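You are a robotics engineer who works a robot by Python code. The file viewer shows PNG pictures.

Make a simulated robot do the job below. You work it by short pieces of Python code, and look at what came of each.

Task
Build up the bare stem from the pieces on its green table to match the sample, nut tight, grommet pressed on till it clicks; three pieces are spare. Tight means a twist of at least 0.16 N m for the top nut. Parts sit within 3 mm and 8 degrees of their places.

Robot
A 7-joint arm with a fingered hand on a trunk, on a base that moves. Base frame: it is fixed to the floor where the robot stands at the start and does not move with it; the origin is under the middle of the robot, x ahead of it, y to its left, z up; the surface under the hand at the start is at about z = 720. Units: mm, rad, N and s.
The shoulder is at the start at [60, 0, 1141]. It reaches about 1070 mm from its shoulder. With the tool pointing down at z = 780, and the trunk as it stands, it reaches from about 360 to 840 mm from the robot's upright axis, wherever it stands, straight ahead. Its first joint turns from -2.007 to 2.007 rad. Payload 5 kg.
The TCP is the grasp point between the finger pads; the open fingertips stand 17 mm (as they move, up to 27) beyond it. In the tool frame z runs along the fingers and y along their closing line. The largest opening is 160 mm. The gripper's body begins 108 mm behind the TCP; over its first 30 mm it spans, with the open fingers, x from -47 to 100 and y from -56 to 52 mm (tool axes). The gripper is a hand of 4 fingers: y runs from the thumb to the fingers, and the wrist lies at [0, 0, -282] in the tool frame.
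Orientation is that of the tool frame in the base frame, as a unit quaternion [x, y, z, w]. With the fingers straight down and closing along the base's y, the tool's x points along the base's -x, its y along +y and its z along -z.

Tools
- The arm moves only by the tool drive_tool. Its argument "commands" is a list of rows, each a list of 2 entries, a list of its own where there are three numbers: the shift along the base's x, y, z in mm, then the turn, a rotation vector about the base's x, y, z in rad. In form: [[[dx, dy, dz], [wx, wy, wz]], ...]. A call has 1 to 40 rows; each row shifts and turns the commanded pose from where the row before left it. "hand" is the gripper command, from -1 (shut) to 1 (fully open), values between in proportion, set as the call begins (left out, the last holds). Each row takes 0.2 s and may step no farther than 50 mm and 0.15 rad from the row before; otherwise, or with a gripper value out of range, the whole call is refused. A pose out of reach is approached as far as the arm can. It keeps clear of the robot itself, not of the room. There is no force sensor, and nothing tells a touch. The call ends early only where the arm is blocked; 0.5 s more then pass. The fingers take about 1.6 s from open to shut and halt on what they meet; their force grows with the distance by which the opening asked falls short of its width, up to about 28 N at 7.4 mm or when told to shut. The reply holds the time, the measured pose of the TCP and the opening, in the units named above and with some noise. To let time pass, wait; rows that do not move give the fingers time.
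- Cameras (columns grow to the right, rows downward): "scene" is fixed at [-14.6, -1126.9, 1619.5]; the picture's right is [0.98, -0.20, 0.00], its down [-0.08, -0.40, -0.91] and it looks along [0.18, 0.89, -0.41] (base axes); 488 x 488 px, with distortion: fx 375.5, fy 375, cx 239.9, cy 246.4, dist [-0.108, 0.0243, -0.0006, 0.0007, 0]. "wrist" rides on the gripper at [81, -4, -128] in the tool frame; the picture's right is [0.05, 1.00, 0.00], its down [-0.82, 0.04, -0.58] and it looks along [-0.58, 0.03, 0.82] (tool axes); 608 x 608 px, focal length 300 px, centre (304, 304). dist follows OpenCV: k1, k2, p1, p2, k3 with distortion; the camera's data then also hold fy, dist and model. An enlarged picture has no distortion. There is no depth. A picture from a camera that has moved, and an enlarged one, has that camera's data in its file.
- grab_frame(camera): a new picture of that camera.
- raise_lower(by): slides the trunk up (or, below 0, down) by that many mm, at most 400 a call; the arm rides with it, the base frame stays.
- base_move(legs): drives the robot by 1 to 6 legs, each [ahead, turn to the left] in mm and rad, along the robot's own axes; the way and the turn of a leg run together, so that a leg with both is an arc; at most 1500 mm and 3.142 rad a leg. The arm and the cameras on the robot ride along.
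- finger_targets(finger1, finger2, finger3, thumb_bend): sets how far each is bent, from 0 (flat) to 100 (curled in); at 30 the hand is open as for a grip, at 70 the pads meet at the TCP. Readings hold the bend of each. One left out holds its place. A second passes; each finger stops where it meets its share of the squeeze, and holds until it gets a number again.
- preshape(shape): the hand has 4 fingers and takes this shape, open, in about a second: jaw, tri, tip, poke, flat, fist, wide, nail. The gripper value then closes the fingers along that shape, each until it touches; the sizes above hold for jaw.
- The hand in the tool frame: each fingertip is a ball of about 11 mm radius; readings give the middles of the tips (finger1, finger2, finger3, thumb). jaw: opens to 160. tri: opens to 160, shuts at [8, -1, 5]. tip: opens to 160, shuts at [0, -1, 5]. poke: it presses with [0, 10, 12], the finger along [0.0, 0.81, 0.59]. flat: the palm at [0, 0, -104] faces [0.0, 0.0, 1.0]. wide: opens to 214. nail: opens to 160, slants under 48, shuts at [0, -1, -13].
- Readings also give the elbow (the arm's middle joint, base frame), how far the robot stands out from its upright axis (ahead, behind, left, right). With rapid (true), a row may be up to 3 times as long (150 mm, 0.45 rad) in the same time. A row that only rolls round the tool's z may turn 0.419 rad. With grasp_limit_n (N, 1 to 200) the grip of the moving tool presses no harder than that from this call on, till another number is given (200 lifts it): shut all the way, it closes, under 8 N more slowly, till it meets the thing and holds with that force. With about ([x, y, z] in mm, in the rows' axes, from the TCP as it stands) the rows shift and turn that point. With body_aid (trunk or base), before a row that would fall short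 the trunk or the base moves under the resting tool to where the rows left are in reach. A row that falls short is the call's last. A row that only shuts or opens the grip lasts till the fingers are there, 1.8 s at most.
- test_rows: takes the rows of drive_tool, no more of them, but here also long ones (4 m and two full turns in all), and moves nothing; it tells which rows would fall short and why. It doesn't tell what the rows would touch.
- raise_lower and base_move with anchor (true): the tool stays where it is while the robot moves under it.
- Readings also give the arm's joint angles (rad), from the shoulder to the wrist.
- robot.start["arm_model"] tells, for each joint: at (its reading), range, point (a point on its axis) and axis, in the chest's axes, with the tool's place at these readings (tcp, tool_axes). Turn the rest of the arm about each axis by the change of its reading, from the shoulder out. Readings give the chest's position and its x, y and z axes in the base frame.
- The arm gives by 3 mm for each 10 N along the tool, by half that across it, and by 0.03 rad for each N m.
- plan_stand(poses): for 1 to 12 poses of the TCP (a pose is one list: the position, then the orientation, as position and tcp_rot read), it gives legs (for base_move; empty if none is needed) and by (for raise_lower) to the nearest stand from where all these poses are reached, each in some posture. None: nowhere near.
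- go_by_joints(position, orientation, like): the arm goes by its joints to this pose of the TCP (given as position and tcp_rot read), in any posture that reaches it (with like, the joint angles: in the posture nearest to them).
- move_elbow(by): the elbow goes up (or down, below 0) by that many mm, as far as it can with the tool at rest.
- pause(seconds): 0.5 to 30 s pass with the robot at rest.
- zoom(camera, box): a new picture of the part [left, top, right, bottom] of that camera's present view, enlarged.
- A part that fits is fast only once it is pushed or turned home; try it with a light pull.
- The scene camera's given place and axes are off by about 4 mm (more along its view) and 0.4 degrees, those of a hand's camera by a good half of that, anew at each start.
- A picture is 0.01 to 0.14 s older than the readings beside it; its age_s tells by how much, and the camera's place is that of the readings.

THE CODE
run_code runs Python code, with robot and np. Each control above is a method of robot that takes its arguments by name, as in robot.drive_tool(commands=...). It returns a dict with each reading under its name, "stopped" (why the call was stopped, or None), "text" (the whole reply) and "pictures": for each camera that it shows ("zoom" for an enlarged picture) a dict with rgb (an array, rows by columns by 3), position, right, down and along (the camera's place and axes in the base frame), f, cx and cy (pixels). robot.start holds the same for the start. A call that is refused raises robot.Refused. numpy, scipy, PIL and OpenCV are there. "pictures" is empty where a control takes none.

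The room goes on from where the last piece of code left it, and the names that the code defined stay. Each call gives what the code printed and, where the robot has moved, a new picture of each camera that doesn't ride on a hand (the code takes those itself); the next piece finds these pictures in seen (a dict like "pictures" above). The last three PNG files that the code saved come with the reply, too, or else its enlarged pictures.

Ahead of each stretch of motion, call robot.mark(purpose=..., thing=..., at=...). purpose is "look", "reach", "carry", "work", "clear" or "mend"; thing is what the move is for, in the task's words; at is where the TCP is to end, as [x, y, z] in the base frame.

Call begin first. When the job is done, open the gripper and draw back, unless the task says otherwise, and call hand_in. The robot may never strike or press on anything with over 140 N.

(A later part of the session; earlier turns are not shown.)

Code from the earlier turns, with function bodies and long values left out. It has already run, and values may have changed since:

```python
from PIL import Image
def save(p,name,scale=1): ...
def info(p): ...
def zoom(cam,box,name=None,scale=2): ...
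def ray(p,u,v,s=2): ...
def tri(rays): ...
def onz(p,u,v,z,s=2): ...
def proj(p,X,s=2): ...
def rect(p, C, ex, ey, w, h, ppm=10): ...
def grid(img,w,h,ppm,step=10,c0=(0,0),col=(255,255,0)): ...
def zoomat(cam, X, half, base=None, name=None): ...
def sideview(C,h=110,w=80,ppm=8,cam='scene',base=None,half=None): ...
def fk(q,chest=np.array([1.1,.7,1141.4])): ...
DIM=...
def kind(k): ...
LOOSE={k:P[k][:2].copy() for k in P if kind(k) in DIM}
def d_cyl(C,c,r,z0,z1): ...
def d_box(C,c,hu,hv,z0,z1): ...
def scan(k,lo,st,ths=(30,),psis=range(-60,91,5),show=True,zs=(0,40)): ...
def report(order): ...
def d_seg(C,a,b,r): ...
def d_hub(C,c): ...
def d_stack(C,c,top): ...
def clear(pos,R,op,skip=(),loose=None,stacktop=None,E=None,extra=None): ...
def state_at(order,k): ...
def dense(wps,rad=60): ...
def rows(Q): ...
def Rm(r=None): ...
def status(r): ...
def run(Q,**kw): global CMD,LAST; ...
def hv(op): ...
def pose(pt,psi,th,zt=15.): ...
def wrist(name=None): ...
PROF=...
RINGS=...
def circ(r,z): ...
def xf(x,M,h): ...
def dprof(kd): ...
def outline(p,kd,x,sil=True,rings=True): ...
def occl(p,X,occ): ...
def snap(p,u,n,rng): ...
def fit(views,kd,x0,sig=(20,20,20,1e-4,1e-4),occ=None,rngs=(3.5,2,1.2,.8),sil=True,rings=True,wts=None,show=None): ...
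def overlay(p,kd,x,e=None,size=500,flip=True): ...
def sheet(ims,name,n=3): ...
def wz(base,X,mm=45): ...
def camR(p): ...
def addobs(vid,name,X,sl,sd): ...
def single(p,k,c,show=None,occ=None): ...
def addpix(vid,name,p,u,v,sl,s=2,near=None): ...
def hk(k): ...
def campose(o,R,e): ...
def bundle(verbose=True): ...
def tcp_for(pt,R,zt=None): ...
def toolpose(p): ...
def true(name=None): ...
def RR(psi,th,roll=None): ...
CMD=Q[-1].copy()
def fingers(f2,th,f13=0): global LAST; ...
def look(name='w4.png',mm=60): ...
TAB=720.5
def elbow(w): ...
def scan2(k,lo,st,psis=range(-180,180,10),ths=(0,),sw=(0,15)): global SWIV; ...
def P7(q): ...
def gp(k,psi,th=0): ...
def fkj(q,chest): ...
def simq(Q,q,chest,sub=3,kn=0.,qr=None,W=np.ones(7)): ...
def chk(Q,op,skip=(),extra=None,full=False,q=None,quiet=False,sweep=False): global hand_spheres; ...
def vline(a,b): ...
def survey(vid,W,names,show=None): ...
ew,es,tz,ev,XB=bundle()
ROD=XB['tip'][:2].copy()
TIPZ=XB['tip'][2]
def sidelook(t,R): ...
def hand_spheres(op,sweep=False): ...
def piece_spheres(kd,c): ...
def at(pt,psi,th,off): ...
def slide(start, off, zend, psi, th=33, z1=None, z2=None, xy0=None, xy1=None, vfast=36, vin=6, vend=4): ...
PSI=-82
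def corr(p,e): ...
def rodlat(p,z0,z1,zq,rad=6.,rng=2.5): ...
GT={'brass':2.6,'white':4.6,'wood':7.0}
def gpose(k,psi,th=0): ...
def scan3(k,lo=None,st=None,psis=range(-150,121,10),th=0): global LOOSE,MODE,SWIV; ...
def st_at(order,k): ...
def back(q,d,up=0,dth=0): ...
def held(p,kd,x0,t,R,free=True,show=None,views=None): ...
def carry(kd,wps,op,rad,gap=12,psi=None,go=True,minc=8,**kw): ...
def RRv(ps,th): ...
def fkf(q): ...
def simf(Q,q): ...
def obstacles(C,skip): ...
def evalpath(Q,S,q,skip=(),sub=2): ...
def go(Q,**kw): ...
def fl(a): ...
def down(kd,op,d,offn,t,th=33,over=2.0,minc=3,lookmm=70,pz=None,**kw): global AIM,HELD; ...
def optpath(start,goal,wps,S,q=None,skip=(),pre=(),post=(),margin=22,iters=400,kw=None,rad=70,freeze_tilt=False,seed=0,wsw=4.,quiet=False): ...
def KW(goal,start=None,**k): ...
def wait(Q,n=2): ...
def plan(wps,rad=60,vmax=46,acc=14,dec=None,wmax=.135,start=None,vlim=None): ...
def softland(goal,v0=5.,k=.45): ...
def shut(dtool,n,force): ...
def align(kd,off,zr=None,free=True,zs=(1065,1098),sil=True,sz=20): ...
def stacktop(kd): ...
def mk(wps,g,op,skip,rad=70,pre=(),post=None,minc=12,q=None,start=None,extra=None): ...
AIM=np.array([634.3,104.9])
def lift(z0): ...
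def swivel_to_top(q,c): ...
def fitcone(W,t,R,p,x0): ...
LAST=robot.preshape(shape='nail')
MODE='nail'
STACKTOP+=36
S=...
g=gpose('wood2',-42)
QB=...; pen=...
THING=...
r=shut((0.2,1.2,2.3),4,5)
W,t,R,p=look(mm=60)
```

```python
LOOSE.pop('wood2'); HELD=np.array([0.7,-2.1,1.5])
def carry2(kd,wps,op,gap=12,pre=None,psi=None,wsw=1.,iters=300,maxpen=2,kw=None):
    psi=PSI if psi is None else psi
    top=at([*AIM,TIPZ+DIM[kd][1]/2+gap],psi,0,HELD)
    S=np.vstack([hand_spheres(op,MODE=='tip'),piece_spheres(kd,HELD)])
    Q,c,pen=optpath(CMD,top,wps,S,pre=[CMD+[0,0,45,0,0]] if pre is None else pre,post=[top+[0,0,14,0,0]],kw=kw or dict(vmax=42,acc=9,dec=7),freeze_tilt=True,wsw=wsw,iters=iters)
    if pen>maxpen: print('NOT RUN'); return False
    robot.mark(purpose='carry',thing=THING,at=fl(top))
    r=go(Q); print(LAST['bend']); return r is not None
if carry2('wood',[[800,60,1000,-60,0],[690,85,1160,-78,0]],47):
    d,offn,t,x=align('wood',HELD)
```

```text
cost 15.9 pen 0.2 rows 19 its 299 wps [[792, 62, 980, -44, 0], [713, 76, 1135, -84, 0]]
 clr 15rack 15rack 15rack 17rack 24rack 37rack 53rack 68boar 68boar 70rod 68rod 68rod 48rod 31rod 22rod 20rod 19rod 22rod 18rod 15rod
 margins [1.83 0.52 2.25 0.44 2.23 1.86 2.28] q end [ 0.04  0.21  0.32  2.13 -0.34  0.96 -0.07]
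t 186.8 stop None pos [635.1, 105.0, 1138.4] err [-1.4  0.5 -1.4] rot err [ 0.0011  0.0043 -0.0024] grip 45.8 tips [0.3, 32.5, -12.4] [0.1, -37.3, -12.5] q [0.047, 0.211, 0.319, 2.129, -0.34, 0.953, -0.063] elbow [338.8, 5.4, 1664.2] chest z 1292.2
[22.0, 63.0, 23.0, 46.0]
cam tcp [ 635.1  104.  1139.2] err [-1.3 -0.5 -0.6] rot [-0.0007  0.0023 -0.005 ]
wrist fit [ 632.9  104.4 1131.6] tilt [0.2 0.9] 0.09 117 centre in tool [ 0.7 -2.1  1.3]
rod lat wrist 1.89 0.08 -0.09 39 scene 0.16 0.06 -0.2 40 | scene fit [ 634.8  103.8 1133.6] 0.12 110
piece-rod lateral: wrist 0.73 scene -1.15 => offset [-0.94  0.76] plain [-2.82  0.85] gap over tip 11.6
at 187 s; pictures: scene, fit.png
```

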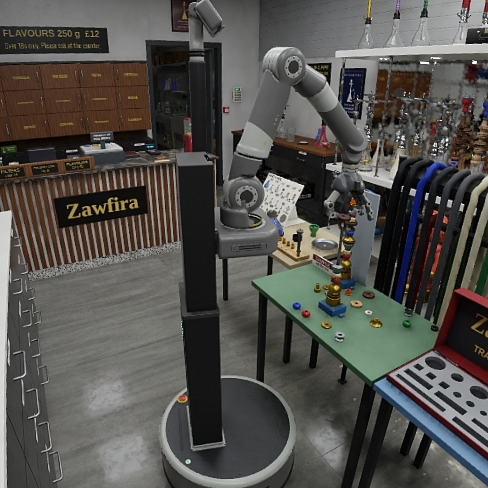

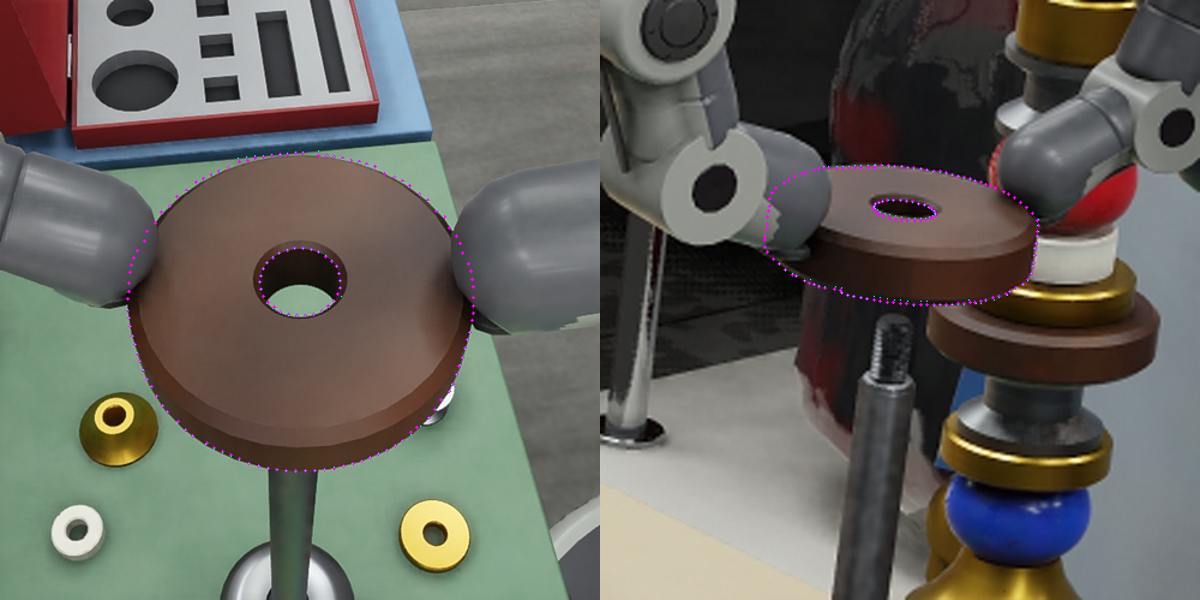

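```python
x=down('wood',47,d,offn,t,over=1.5)
```

```text
aim [634.6  104.13] pivot over bottom 6.3
rows 21 min clearance (15.2, 'rod/45') at row 17 | limit margins [1.42 0.53 2.25 0.4  1.8  1.78 2.1 ] min|q6| 0.81 max dq 0.17 q end [-0.54  0.78  0.05  2.02 -1.06  0.93  0.9 ]
t 191.3 stop None pos [637.7, 103.6, 946.4] err [ 1.1 -1.1  0.9] rot err [0.0039 0.0036 0.0011] grip 46.3 tips [0.3, 32.5, -12.4] [0.1, -37.3, -12.5] q [-0.525, 0.78, 0.054, 2.014, -1.066, 0.934, 0.895] elbow [479.7, 150.0, 1538.6] chest z 1290.5
[22.0, 64.0, 23.0, 46.0]
cam tcp [637.5 104.3 946.6] err [ 0.9 -0.4  1.1] rot [0.001  0.001  0.0011]
wood [634.9 103.3 937.7] tilt deg [-2.2 -1.2] 0.23 104 tips over its bottom [19.1 19.4] centre in tool [ 0.9 -2.8  2.5]
seat expected 936.2
at 191 s; pictures: scene, w4.png, h.png
```

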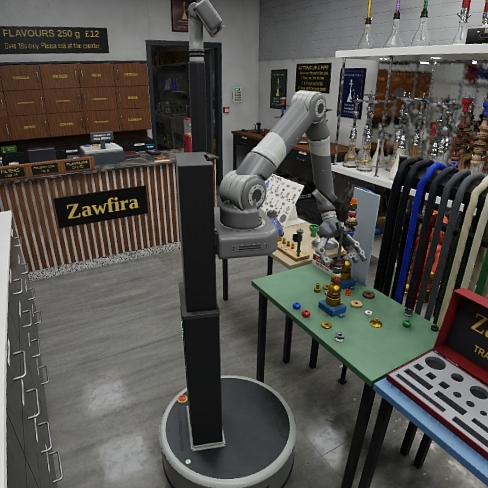

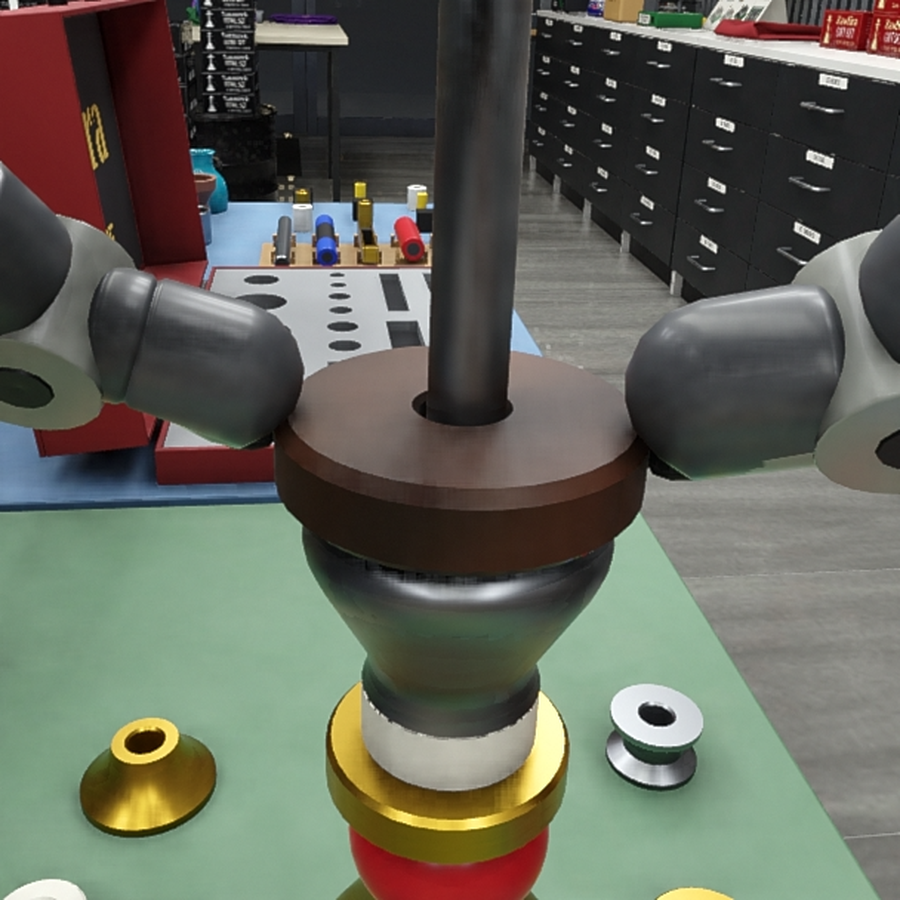

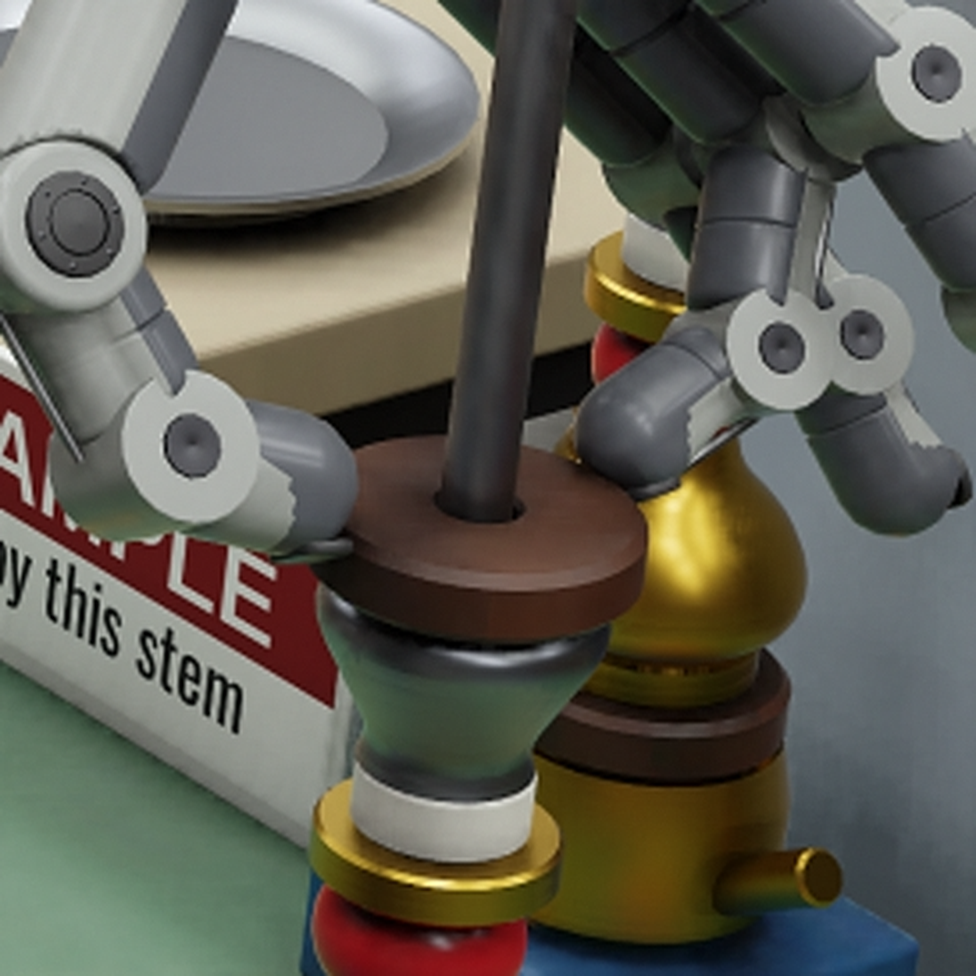

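```python
print(np.round(np.array(PROF['bell']),1).tolist()); print(np.round(np.array(PROF['spool']),1).tolist()); print(RINGS.get('bell'),RINGS.get('spool'))
W,t,R=true()
p1=wz(W,[*LOOSE['bell'],TAB+10],36); p2=wz(W,[*LOOSE['spool1'],TAB+10],36)
p3=zoomat('scene',[*LOOSE['bell'],TAB+10],7); p4=zoomat('scene',[*LOOSE['spool1'],TAB+10],7)
sheet([np.array(Image.fromarray(a).resize((600,600),Image.LANCZOS)) for a in (p1['rgb'][::-1,::-1],p2['rgb'][::-1,::-1],p3['rgb'],p4['rgb'])],'fit.png',2)
```

```text
[[24.5, 0.0], [24.5, 3.0], [20.0, 8.0], [15.5, 14.0], [12.0, 22.0]]
[[18.0, 0.0], [18.0, 3.0], [12.0, 6.5], [12.0, 15.5], [18.0, 19.0], [18.0, 22.0]]
[(7.5, 22), (12, 22)] [(7.5, 22)]
cam tcp [637.5 104.3 946.6] err [ 0.9 -0.4  1.1] rot [0.001  0.001  0.0011]
at 191 s; pictures: fit.png
```

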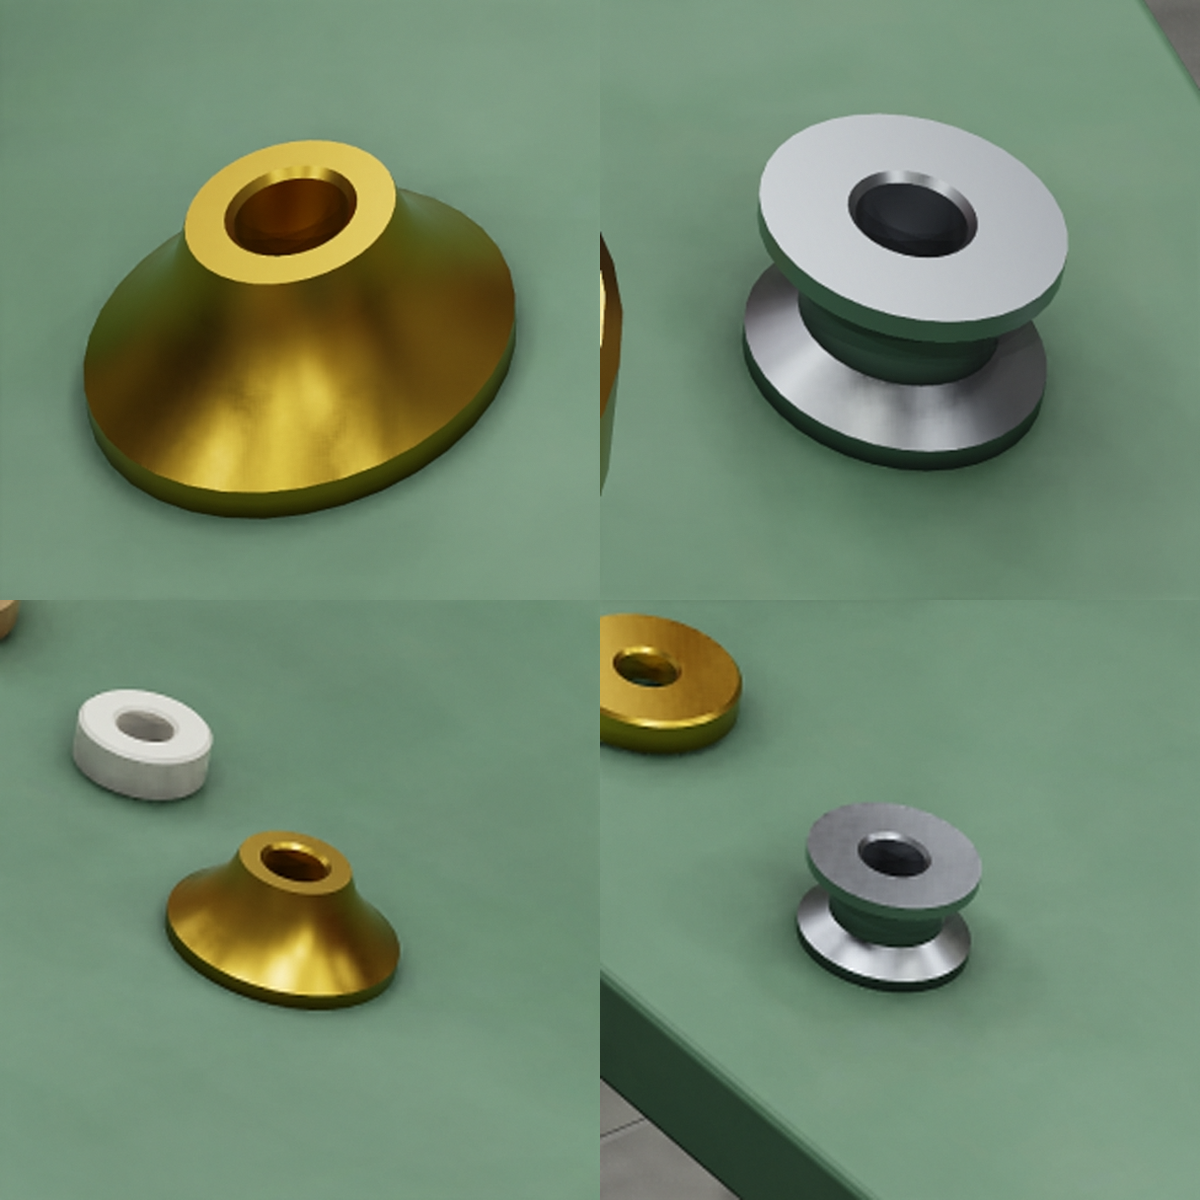

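```python
STACKTOP+=12.6; GT['bell']=2.6
scan3('bell')
g=gpose('bell',-62); hov=g+[0,0,45,0,0]
S=hand_spheres(64)
QA,c,pen=optpath(CMD,hov,[[637,117,1060,-83,34],[660,30,1066,-82,0],[750,-20,880,-65,0]],S,skip=('bell',),post=[hov+[0,0,25,0,0]],iters=300)
QB,c,pen=optpath(CMD,hov,[[660,160,985,-88,30],[745,120,950,-85,5],[765,10,860,-68,0]],S,skip=('bell',),post=[hov+[0,0,25,0,0]],iters=300)
```

```text
bell -150:9white -140:4green -70:18spool -60:19spool -50:24white -40:14white -30:4white 80:9lug/2 90:28lug/2 100:38green 110:37white 120:30white
cost 20.1 pen 0.1 rows 18 its 299 wps [[635, 116, 1060, -83, 35], [668, 24, 1065, -85, -1], [748, -25, 873, -78, 0]]
 clr 2stac 3stac 10stac 22rod 24rod 21rod 23rod 29rod 41rod 26rod 28rod 44rod 60rod 66stac 58stac 59stac 52spoo 41spoo 38spoo
 margins [1.42 0.71 2.29 0.44 1.79 1.78 2.1 ] q end [ 0.21  1.19  0.2   1.59 -0.6   0.47 -0.3 ]
cost 17.2 pen 0.0 rows 18 its 299 wps [[642, 148, 988, -104, 38], [776, 118, 951, -93, -4], [778, 44, 879, -65, 12]]
 clr 2stac 2stac 2stac 6stac 15stac 17stac 14stac 15stac 21stac 25stac 29stac 36stac 58stac 48stac 45stac 54stac 51spoo 41spoo 38spoo
 margins [1.42 1.08 2.23 0.55 1.79 1.7  2.1 ] q end [ 0.31  1.22  0.32  1.59 -0.87  0.53 -0.14]
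at 191 s; pictures: none, as the robot has not moved
```

```python
QB,c,pen=optpath(CMD,hov,[[648,158,992,-95,32],[770,120,950,-90,3],[776,30,870,-68,0]],S,skip=('bell',),pre=[CMD+[0,4,22,0,0]],post=[hov+[0,0,25,0,0]],iters=400)
if pen<2:
    robot.mark(purpose='clear',thing=THING,at=fl(QB[5]))
    run(np.array([CMD]*3),hand=hv(64))
    THING='brass bell'; robot.mark(purpose='reach',thing=THING,at=fl(g))
    go(QB)
    W,t,R=true(); p=wz(W,[*LOOSE['bell'],TAB+10],45); show=[]
    x,e,n=fit([p],'bell',np.r_[LOOSE['bell'],TAB],sig=(20,20,.5,1e-4,1e-4),show=show); print(np.round(x,1),e,n)
    Image.fromarray(show[0]).resize((800,800)).save('fit.png'); stacktop('wood')
```

```text
cost 15.6 pen 0.0 rows 18 its 399 wps [[669, 146, 976, -107, 33], [768, 102, 955, -106, 0], [779, 11, 847, -71, 0]]
 clr 2stac 2stac 5stac 8stac 11stac 14stac 13stac 14stac 21stac 22stac 22stac 33stac 57stac 73stac 61stac 60stac 51spoo 41spoo 38spoo
 margins [1.42 1.07 2.22 0.55 1.79 1.66 2.1 ] q end [ 0.3   1.21  0.31  1.59 -0.85  0.52 -0.14]
t 193.2 stop None pos [636.5, 103.1, 944.0] err [-0.1 -1.6 -1.5] rot err [0.0039 0.0036 0.0011] grip 63.9 tips [0.2, 43.1, 1.1] [-0.1, -44.8, -1.4] q [-0.525, 0.782, 0.052, 2.014, -1.066, 0.932, 0.897] elbow [479.7, 150.0, 1538.6] chest z 1290.4
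t 197.3 stop None pos [769.6, -31.6, 767.2] err [-1.5 -0.3 -0.9] rot err [ 0.0003  0.0045 -0.0063] grip 63.8 tips [0.2, 43.1, 1.1] [-0.3, -44.2, -2.4] q [0.297, 1.216, 0.307, 1.588, -0.836, 0.525, -0.152] elbow [585.4, -97.3, 1388.9] chest z 1290.8
cam tcp [771.2 -32.6 768.4] err [ 0.2 -1.2  0.3] rot [ 0.      0.0023 -0.0104]
[769.2 -32.7 720.6  -0.   -0. ] 0.38 154
stack top by scene 950.8 expected 948.8 0.19 130
at 197 s; pictures: scene, fit.png
```

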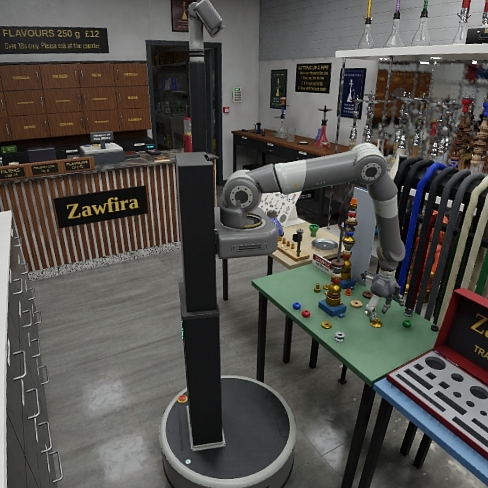

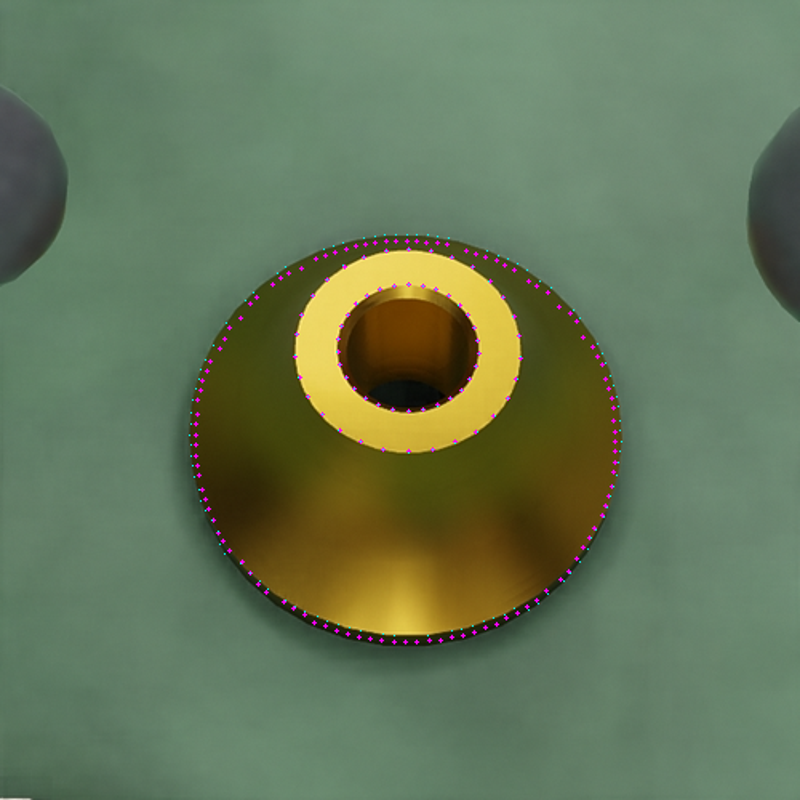

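```python
PROF['bell']=np.array([[25,0],[25,3],[20,8],[15.5,14],[12,22]],float) if isinstance(PROF['bell'],np.ndarray) else [(25,0),(25,3),(20,8),(15.5,14),(12,22)]
DIM['bell']=(50,22)
x,e,n=fit([p],'bell',np.r_[LOOSE['bell'],TAB],sig=(20,20,.5,1e-4,1e-4)); print(np.round(x,1),e,n)
LOOSE['bell']=x[:2].copy(); g=gpose('bell',-62); g[:2]+=[0.3,0.8]
Q=plan([g],**KW(g)); go(Q,hand=hv(48))
W,t,R,p=look(mm=55); x=held(p,'bell',np.r_[LOOSE['bell'],TAB,0,0],t,R,free=False)
```

```text
[769.3 -32.8 720.6  -0.   -0. ] 0.09 170
t 198.7 stop None pos [770.9, -31.8, 722.2] err [-0.  -0.5 -0.9] rot err [0.0021 0.0034 0.0044] grip 48.3 tips [0.3, 34.2, -12.3] [-0.3, -36.6, -12.2] q [0.276, 1.321, 0.283, 1.504, -0.84, 0.494, -0.15] elbow [593.8, -95.4, 1350.9] chest z 1290.8
cam tcp [771.9 -32.2 723. ] err [ 1.  -0.9 -0.1] rot [0.0014 0.0033 0.0014]
bell [769.  -32.8 720.4] tilt deg [ 0. -0.] 0.01 60 tips over its bottom [14.8 14.8] centre in tool [ 0.8 -2.9 -8.5]
at 199 s; pictures: scene, w4.png
```

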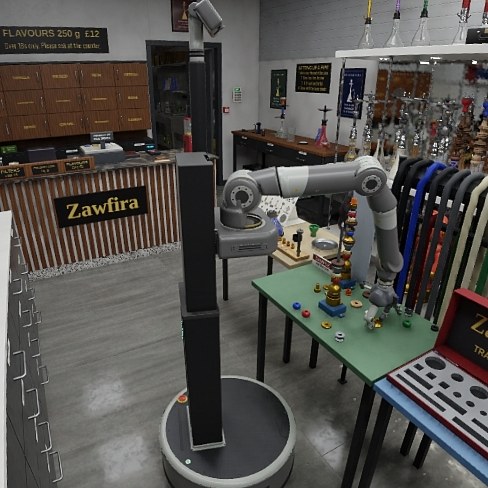

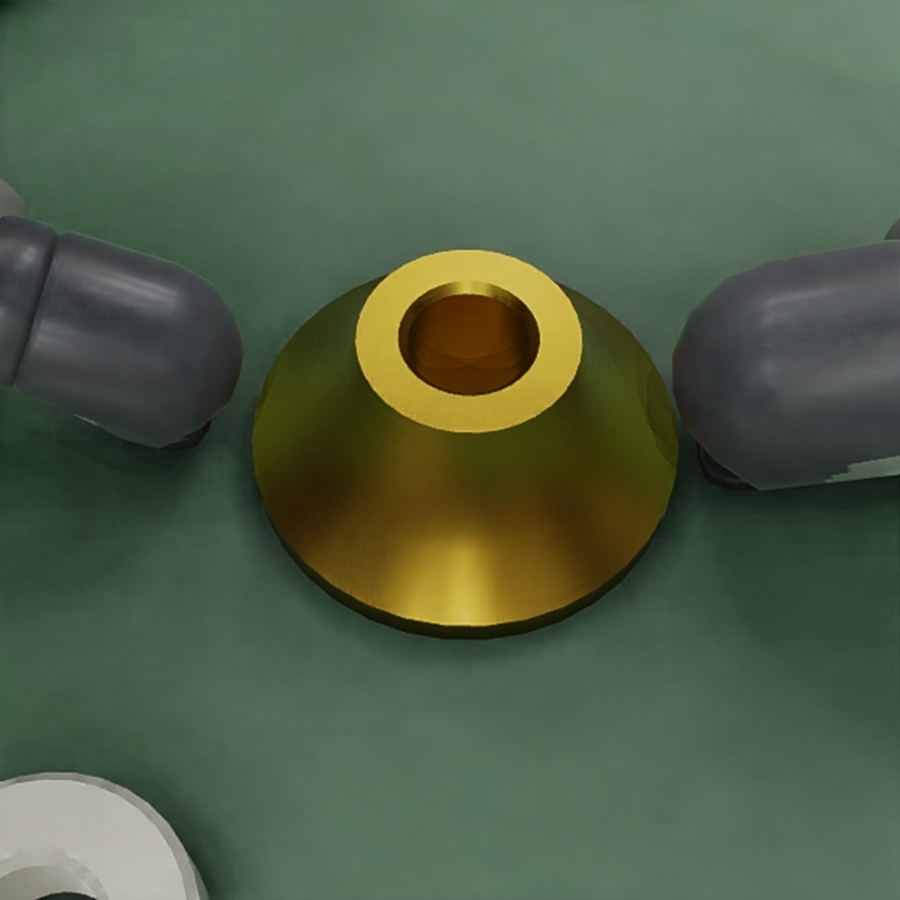

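```python
ps=corr(zoomat('scene',[*LOOSE['bell'],TAB+8],10),es)
from PIL import ImageDraw
ims=[]
for pp,flip in ((wz(W,t+R@np.array([0,-30,0]),14),True),(wz(W,t+R@np.array([0,27,0]),14),True)):
    im=Image.fromarray(np.clip(pp['rgb'].astype(float)*1.8,0,255).astype(np.uint8)); dr=ImageDraw.Draw(im)
    for y in (-30.5,27.5):
        for z,c in ((-2,'red'),(0,'yellow'),(2,'cyan')):
            u,v=proj(pp,t+R@np.array([0,y,z]),1); dr.ellipse([u-3,v-3,u+3,v+3],fill=c)
    ims.append(np.array(im.rotate(180).resize((600,600))))
sheet(ims,'fit.png',2)
Image.fromarray(np.clip(ps['rgb'].astype(float)*1.5,0,255).astype(np.uint8)).save('h.png')
```

```text
at 199 s; pictures: fit.png, h.png
```

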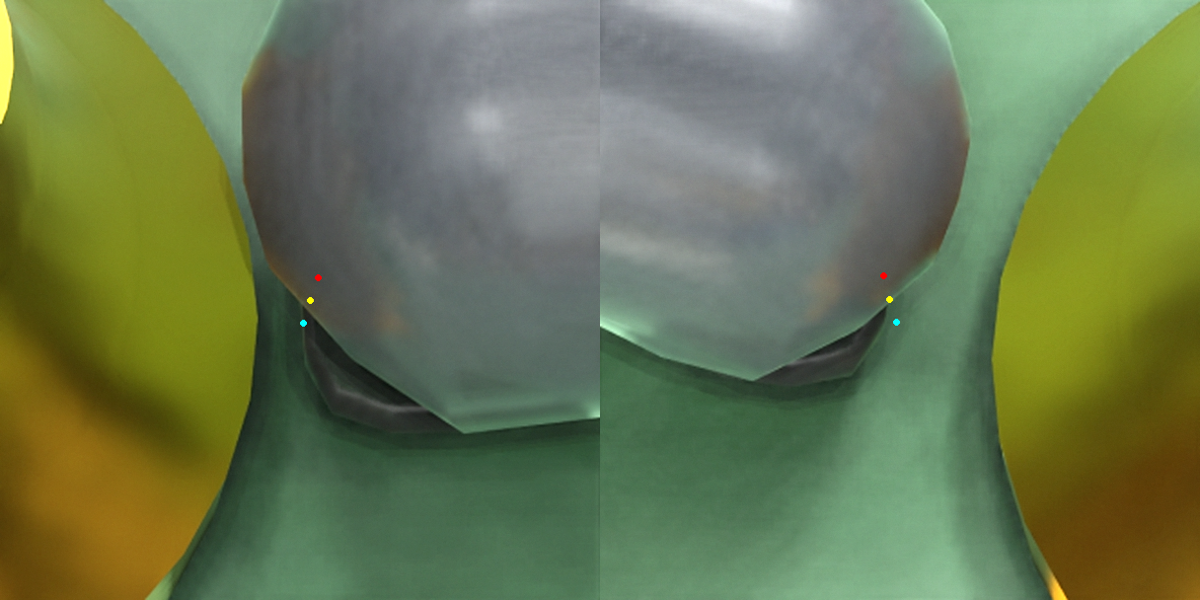

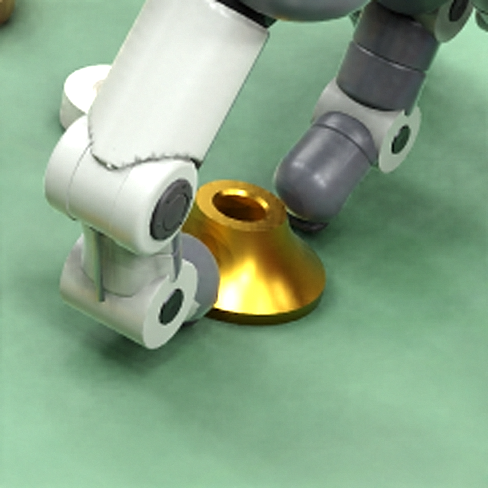

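```python
r=shut((0.7,-0.8,1.9),4,5)
W,t,R,p=look(mm=55); x=held(p,'bell',np.r_[LOOSE['bell'],TAB,0,0],t,R)
if 37<r['grip_width']<43:
    robot.mark(purpose='carry',thing=THING,at=fl(at([*AIM,TIPZ+23],PSI,0,np.array([0,-2.5,-9.]))))
    run(np.array([CMD+[0,0,z,0,0] for z in (0,1.5,4,8)]))
    W,t,R,p=look('w5.png',mm=55); x=held(p,'bell',np.r_[LOOSE['bell'],TAB+6,0,0],t,R)
    zoomat('scene',[*LOOSE['bell'],TAB+12],10,name='h.png')
```

```text
t 200.0 stop None pos [772.3, -31.6, 722.3] err [ 2.4 -0.6  1.1] rot err [ 0.0051 -0.0031  0.0044] grip 39.4 tips [0.5, 30.7, -10.9] [0.0, -32.9, -14.1] q [0.278, 1.319, 0.281, 1.511, -0.84, 0.475, -0.143] elbow [593.8, -95.4, 1350.9] chest z 1290.8
[11.0, 64.0, 10.0, 50.0]
cam tcp [772.1 -31.8 722.2] err [ 2.2 -0.8  1. ] rot [ 0.003  -0.0068  0.0029]
bell [770.4 -31.4 721.2] tilt deg [ 0.8 -0.2] 0.01 60 tips over its bottom [12.1 14.8] centre in tool [  1.2  -1.2 -10.1]
t 201.0 stop None pos [771.7, -31.7, 730.5] err [ 1.8 -0.7  1.3] rot err [ 0.0058 -0.0058  0.0026] grip 39.4 tips [0.5, 30.7, -10.9] [0.0, -32.9, -14.1] q [0.279, 1.3, 0.283, 1.529, -0.838, 0.476, -0.143] elbow [590.5, -93.1, 1356.8] chest z 1290.8
cam tcp [771.3 -31.2 729.5] err [ 1.4 -0.2  0.3] rot [ 0.0044 -0.0066  0.0011]
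bell [769.6 -30.9 728.5] tilt deg [ 0.8 -0.1] 0.01 60 tips over its bottom [12.1 14.8] centre in tool [  1.1  -1.2 -10. ]
at 201 s; pictures: scene, w4.png, w5.png, h.png
```

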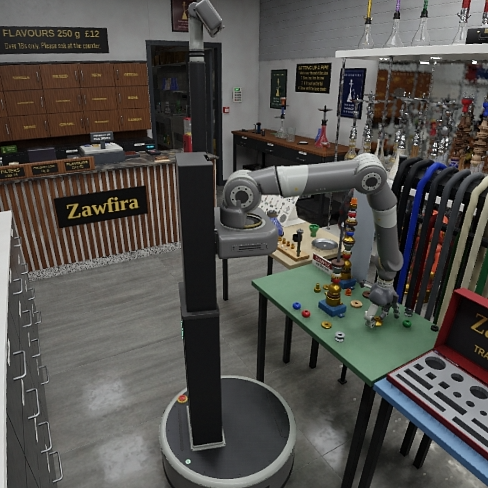

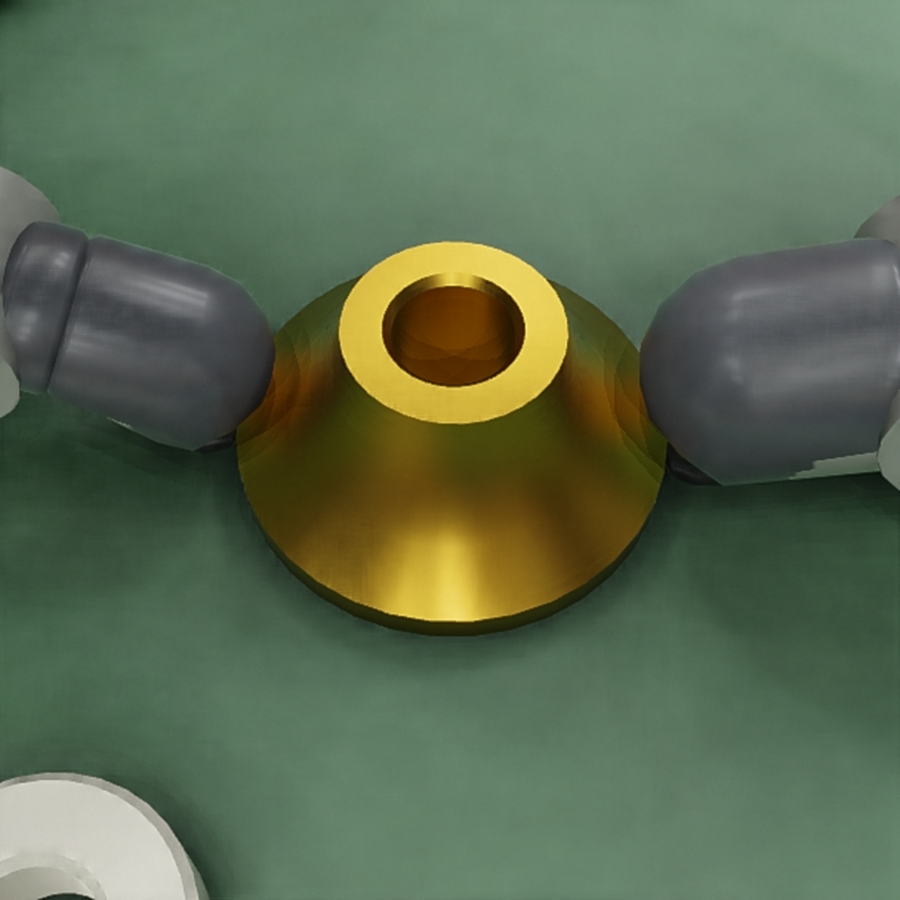

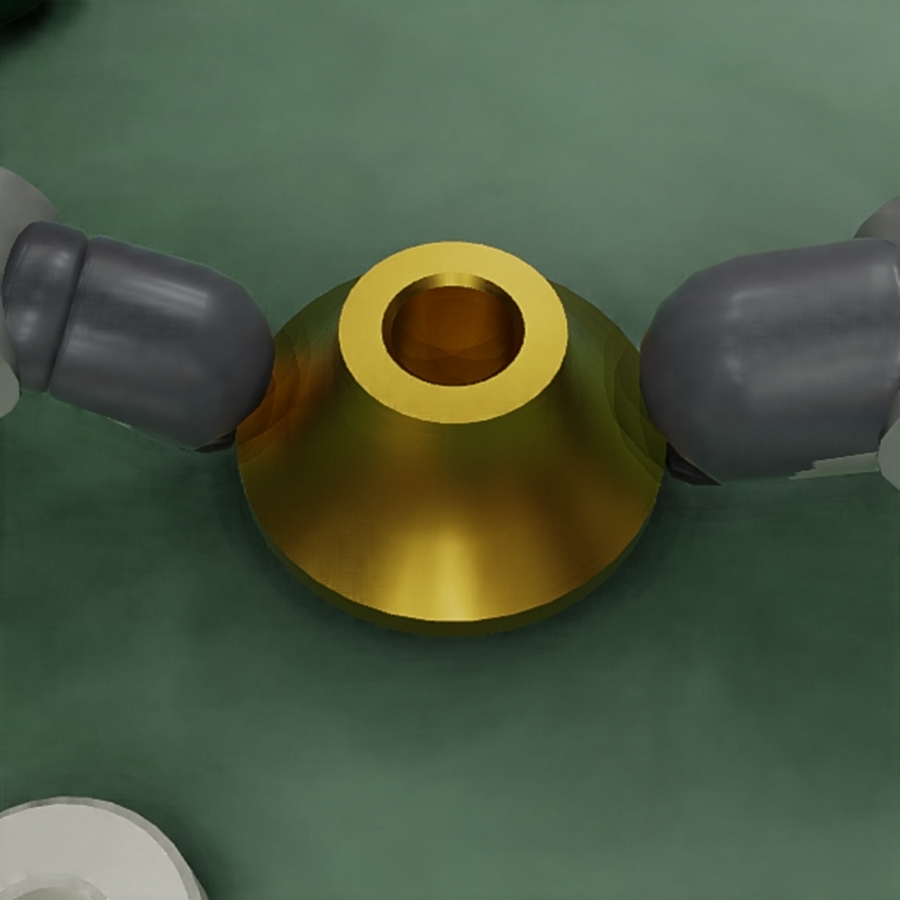

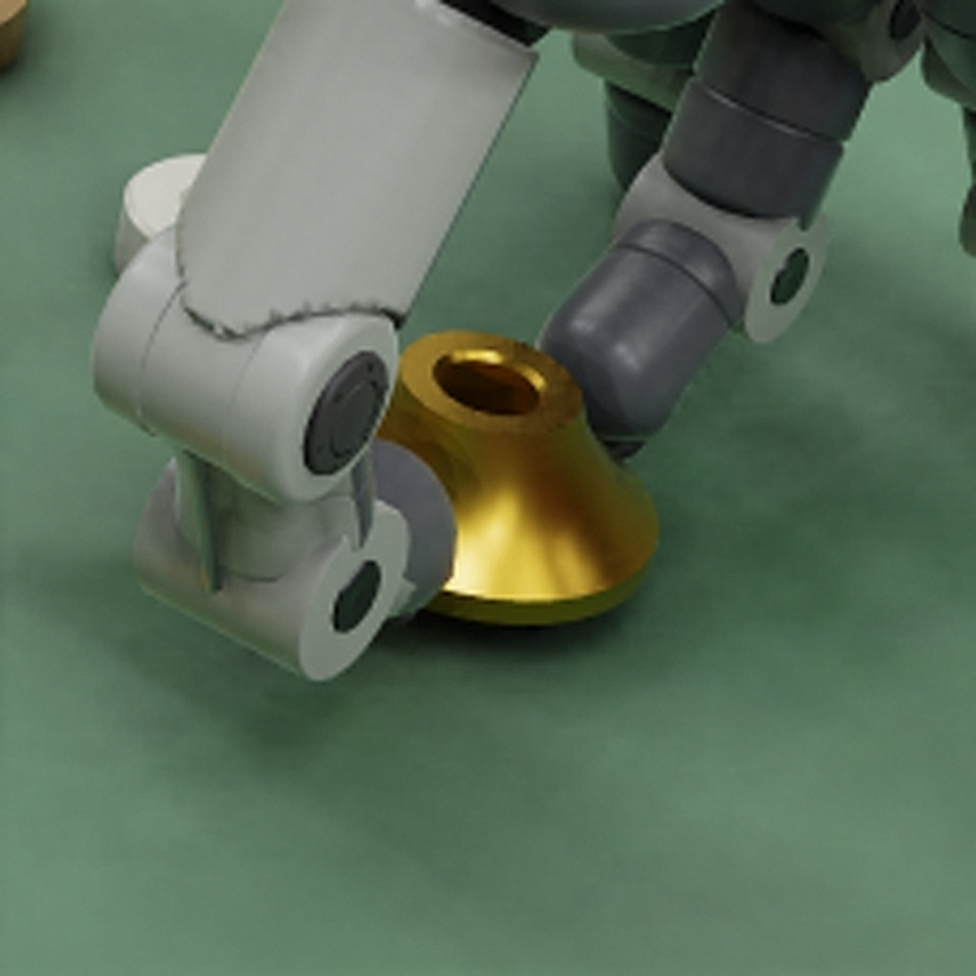

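```python
LOOSE.pop('bell'); HELD=np.array([1.1,-1.2,-10.0])
if carry2('bell',[[745,-10,1000,-68,0],[670,65,1150,-80,0]],40,kw=dict(vmax=40,acc=7,dec=6)):
    d,offn,t,x=align('bell',HELD,zr=(975,1050))
```

```text
cost 13.9 pen 0.0 rows 19 its 299 wps [[731, 22, 989, -78, 0], [687, 69, 1124, -78, 0]]
 clr 19spoo 19spoo 22spoo 32spoo 50spoo 52stac 51stac 60rod 55rod 49rod 43rod 49rod 49rod 34rod 23rod 15rod 17rod 19rod 14rod 11rod
 margins [1.61 0.56 1.94 0.43 2.03 1.88 2.86] q end [ 0.32  0.25  0.62  2.13 -0.45  0.95  0.04]
t 205.1 stop None pos [635.7, 103.9, 1131.9] err [ 0.1 -0.1 -1.1] rot err [ 0.      0.     -0.0024] grip 39.3 tips [0.5, 30.7, -10.9] [0.0, -32.9, -14.1] q [0.325, 0.257, 0.628, 2.135, -0.457, 0.942, 0.042] elbow [348.4, -21.0, 1657.4] chest z 1290.5
[22.0, 64.0, 22.0, 50.0]
cam tcp [ 635.9  103.3 1132.8] err [ 0.2 -0.7 -0.2] rot [-0.0016 -0.0001 -0.002 ]
wrist fit [ 634.8  103.9 1131.8] tilt [1.7 0.5] 0.06 142 centre in tool [  0.7  -1.  -10. ]
rod lat wrist 1.56 0.05 -0.05 40 scene 0.16 0.07 -0.26 38 | scene fit [ 636.3  102.8 1132.8] 0.1 145
piece-rod lateral: wrist -0.73 scene 0.55 => offset [0.68 0.2 ] plain [-0.96  0.62] gap over tip 11.8
at 205 s; pictures: scene, fit.png
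```

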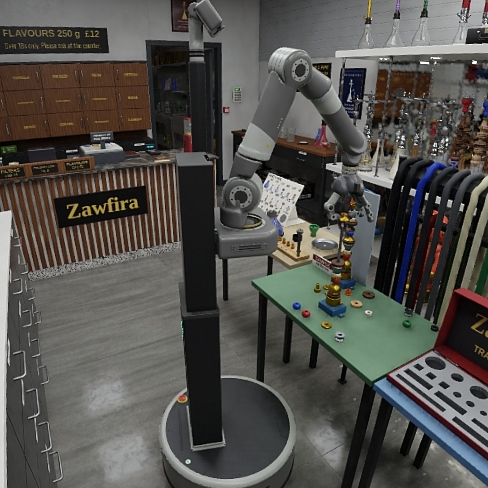

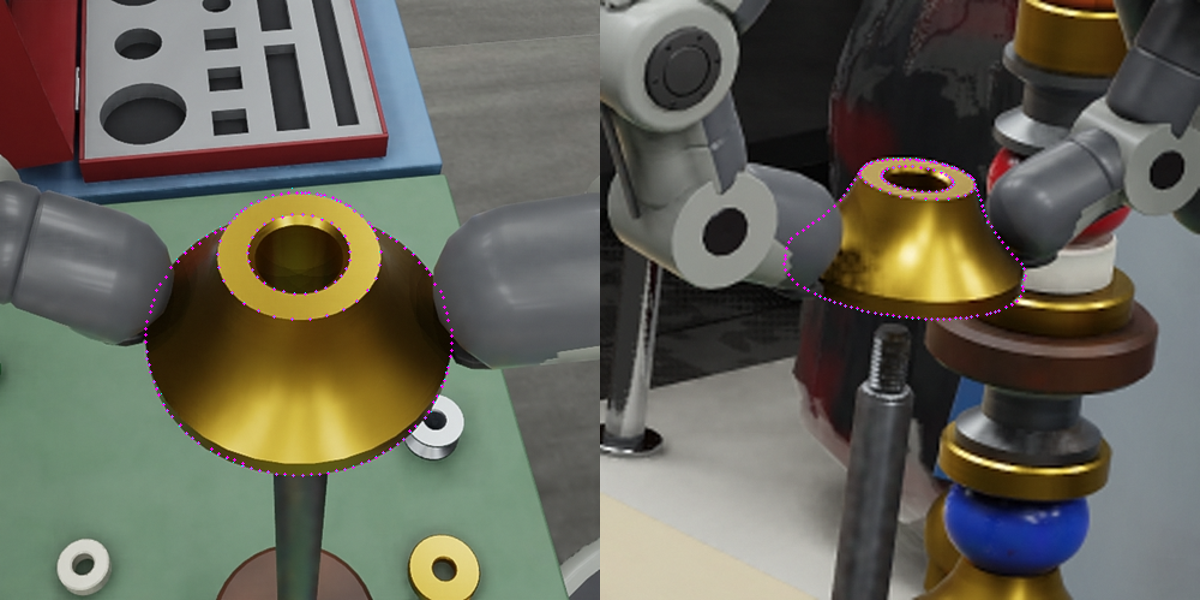

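```python
def down2(kd,op,d,offn,t,th=33,over=2.0,minc=3,lookmm=70,pz=None,**kw):
    global HELD,AIM
    h=DIM[kd][1]; HELD=np.array(offn,float); pz=HELD[2] if pz is None else pz; piv=np.r_[HELD[:2],pz]; up=HELD[2]+h/2-pz; g0=LAST['grip_width']
    c0=CMD[:3]+RR(*CMD[3:])@piv; xy=c0[:2]-0.8*(np.array(d)-0.4*(t-CMD[:3])[:2]); print('aim',np.round(xy,2),'pivot over bottom',round(up,1))
    zend=STACKTOP+up+over; zmid=max(zend+6,STACKTOP+h+(4 if MODE=='nail' else 15))
    QS=slide(CMD,piv,zmid,CMD[3],th=th,xy0=xy,xy1=(xy+AIM)/2,vend=30,**kw); e=QS[-1]-[0,0,zmid-zend,0,0]
    Q2=plan([e],start=QS[-1],vmax=14,acc=7,dec=5)
    cs,qs=chk(np.vstack([QS,Q2]),op,skip=('hub','stack'),sweep=True)
    tr=robot.test_rows(commands=rows(np.vstack([QS,Q2[1:]])))['text']
    if not(tr.startswith('every row') and min(cs)[0]>minc): print('NOT RUN',tr[:200],[(int(c[0]),c[1]) for c in cs]); return
    robot.mark(purpose='carry',thing=THING,at=fl(e))
    run(QS)
    if LAST['grip_width']>g0-3.5 and not LAST['stopped']: run(Q2)
    else: print('SLIPPED or stopped')
    print(LAST['bend'])
    W,t,R,p=look(mm=lookmm); x=held(p,kd,np.r_[t+R@piv-[0,0,up],0,0],t,R); print('seat expected',STACKTOP)
    zoomat('scene',[*ROD,STACKTOP+15],20,name='h.png'); return x
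x=down2('bell',40,d,offn,t,over=3.5,pz=-0.3,z1=TIPZ-35,z2=TIPZ-85)
```

```text
aim [634.1  104.14] pivot over bottom 1.3
rows 24 min clearance (13.0, 'rod/0') at row 5 | limit margins [1.6  0.57 1.94 0.4  1.62 1.7  2.05] min|q6| 0.81 max dq 0.15 q end [-0.35  0.78  0.26  2.03 -1.24  1.06  0.96]
t 209.2 stop None pos [634.0, 103.5, 974.0] err [-1.2 -0.2 -0.9] rot err [-0.0017  0.0004 -0.0084] grip 38.7 tips [0.5, 30.7, -10.9] [0.0, -32.9, -14.1] q [-0.342, 0.735, 0.269, 2.037, -1.222, 1.089, 0.916] elbow [487.9, 108.7, 1550.7] chest z 1290.7
t 210.3 stop None pos [635.9, 103.3, 952.8] err [ 0.7 -0.4 -0.9] rot err [-0.0005  0.0026 -0.0061] grip 38.9 tips [0.5, 30.7, -10.9] [0.0, -32.9, -14.1] q [-0.353, 0.78, 0.255, 2.023, -1.239, 1.059, 0.956] elbow [497.0, 110.6, 1537.6] chest z 1290.7
[22.0, 64.0, 22.0, 50.0]
cam tcp [635.5 102.2 954.9] err [ 0.3 -1.5  1.2] rot [-0.0041 -0.0023 -0.0058]
bell [634.3 102.8 951.6] tilt deg [-0.5  0.6] 0.06 56 tips over its bottom [12.2 15.1] centre in tool [-3.5 -1.  -6.9]
seat expected 948.8000000000001
at 210 s; pictures: scene, w4.png, h.png
```

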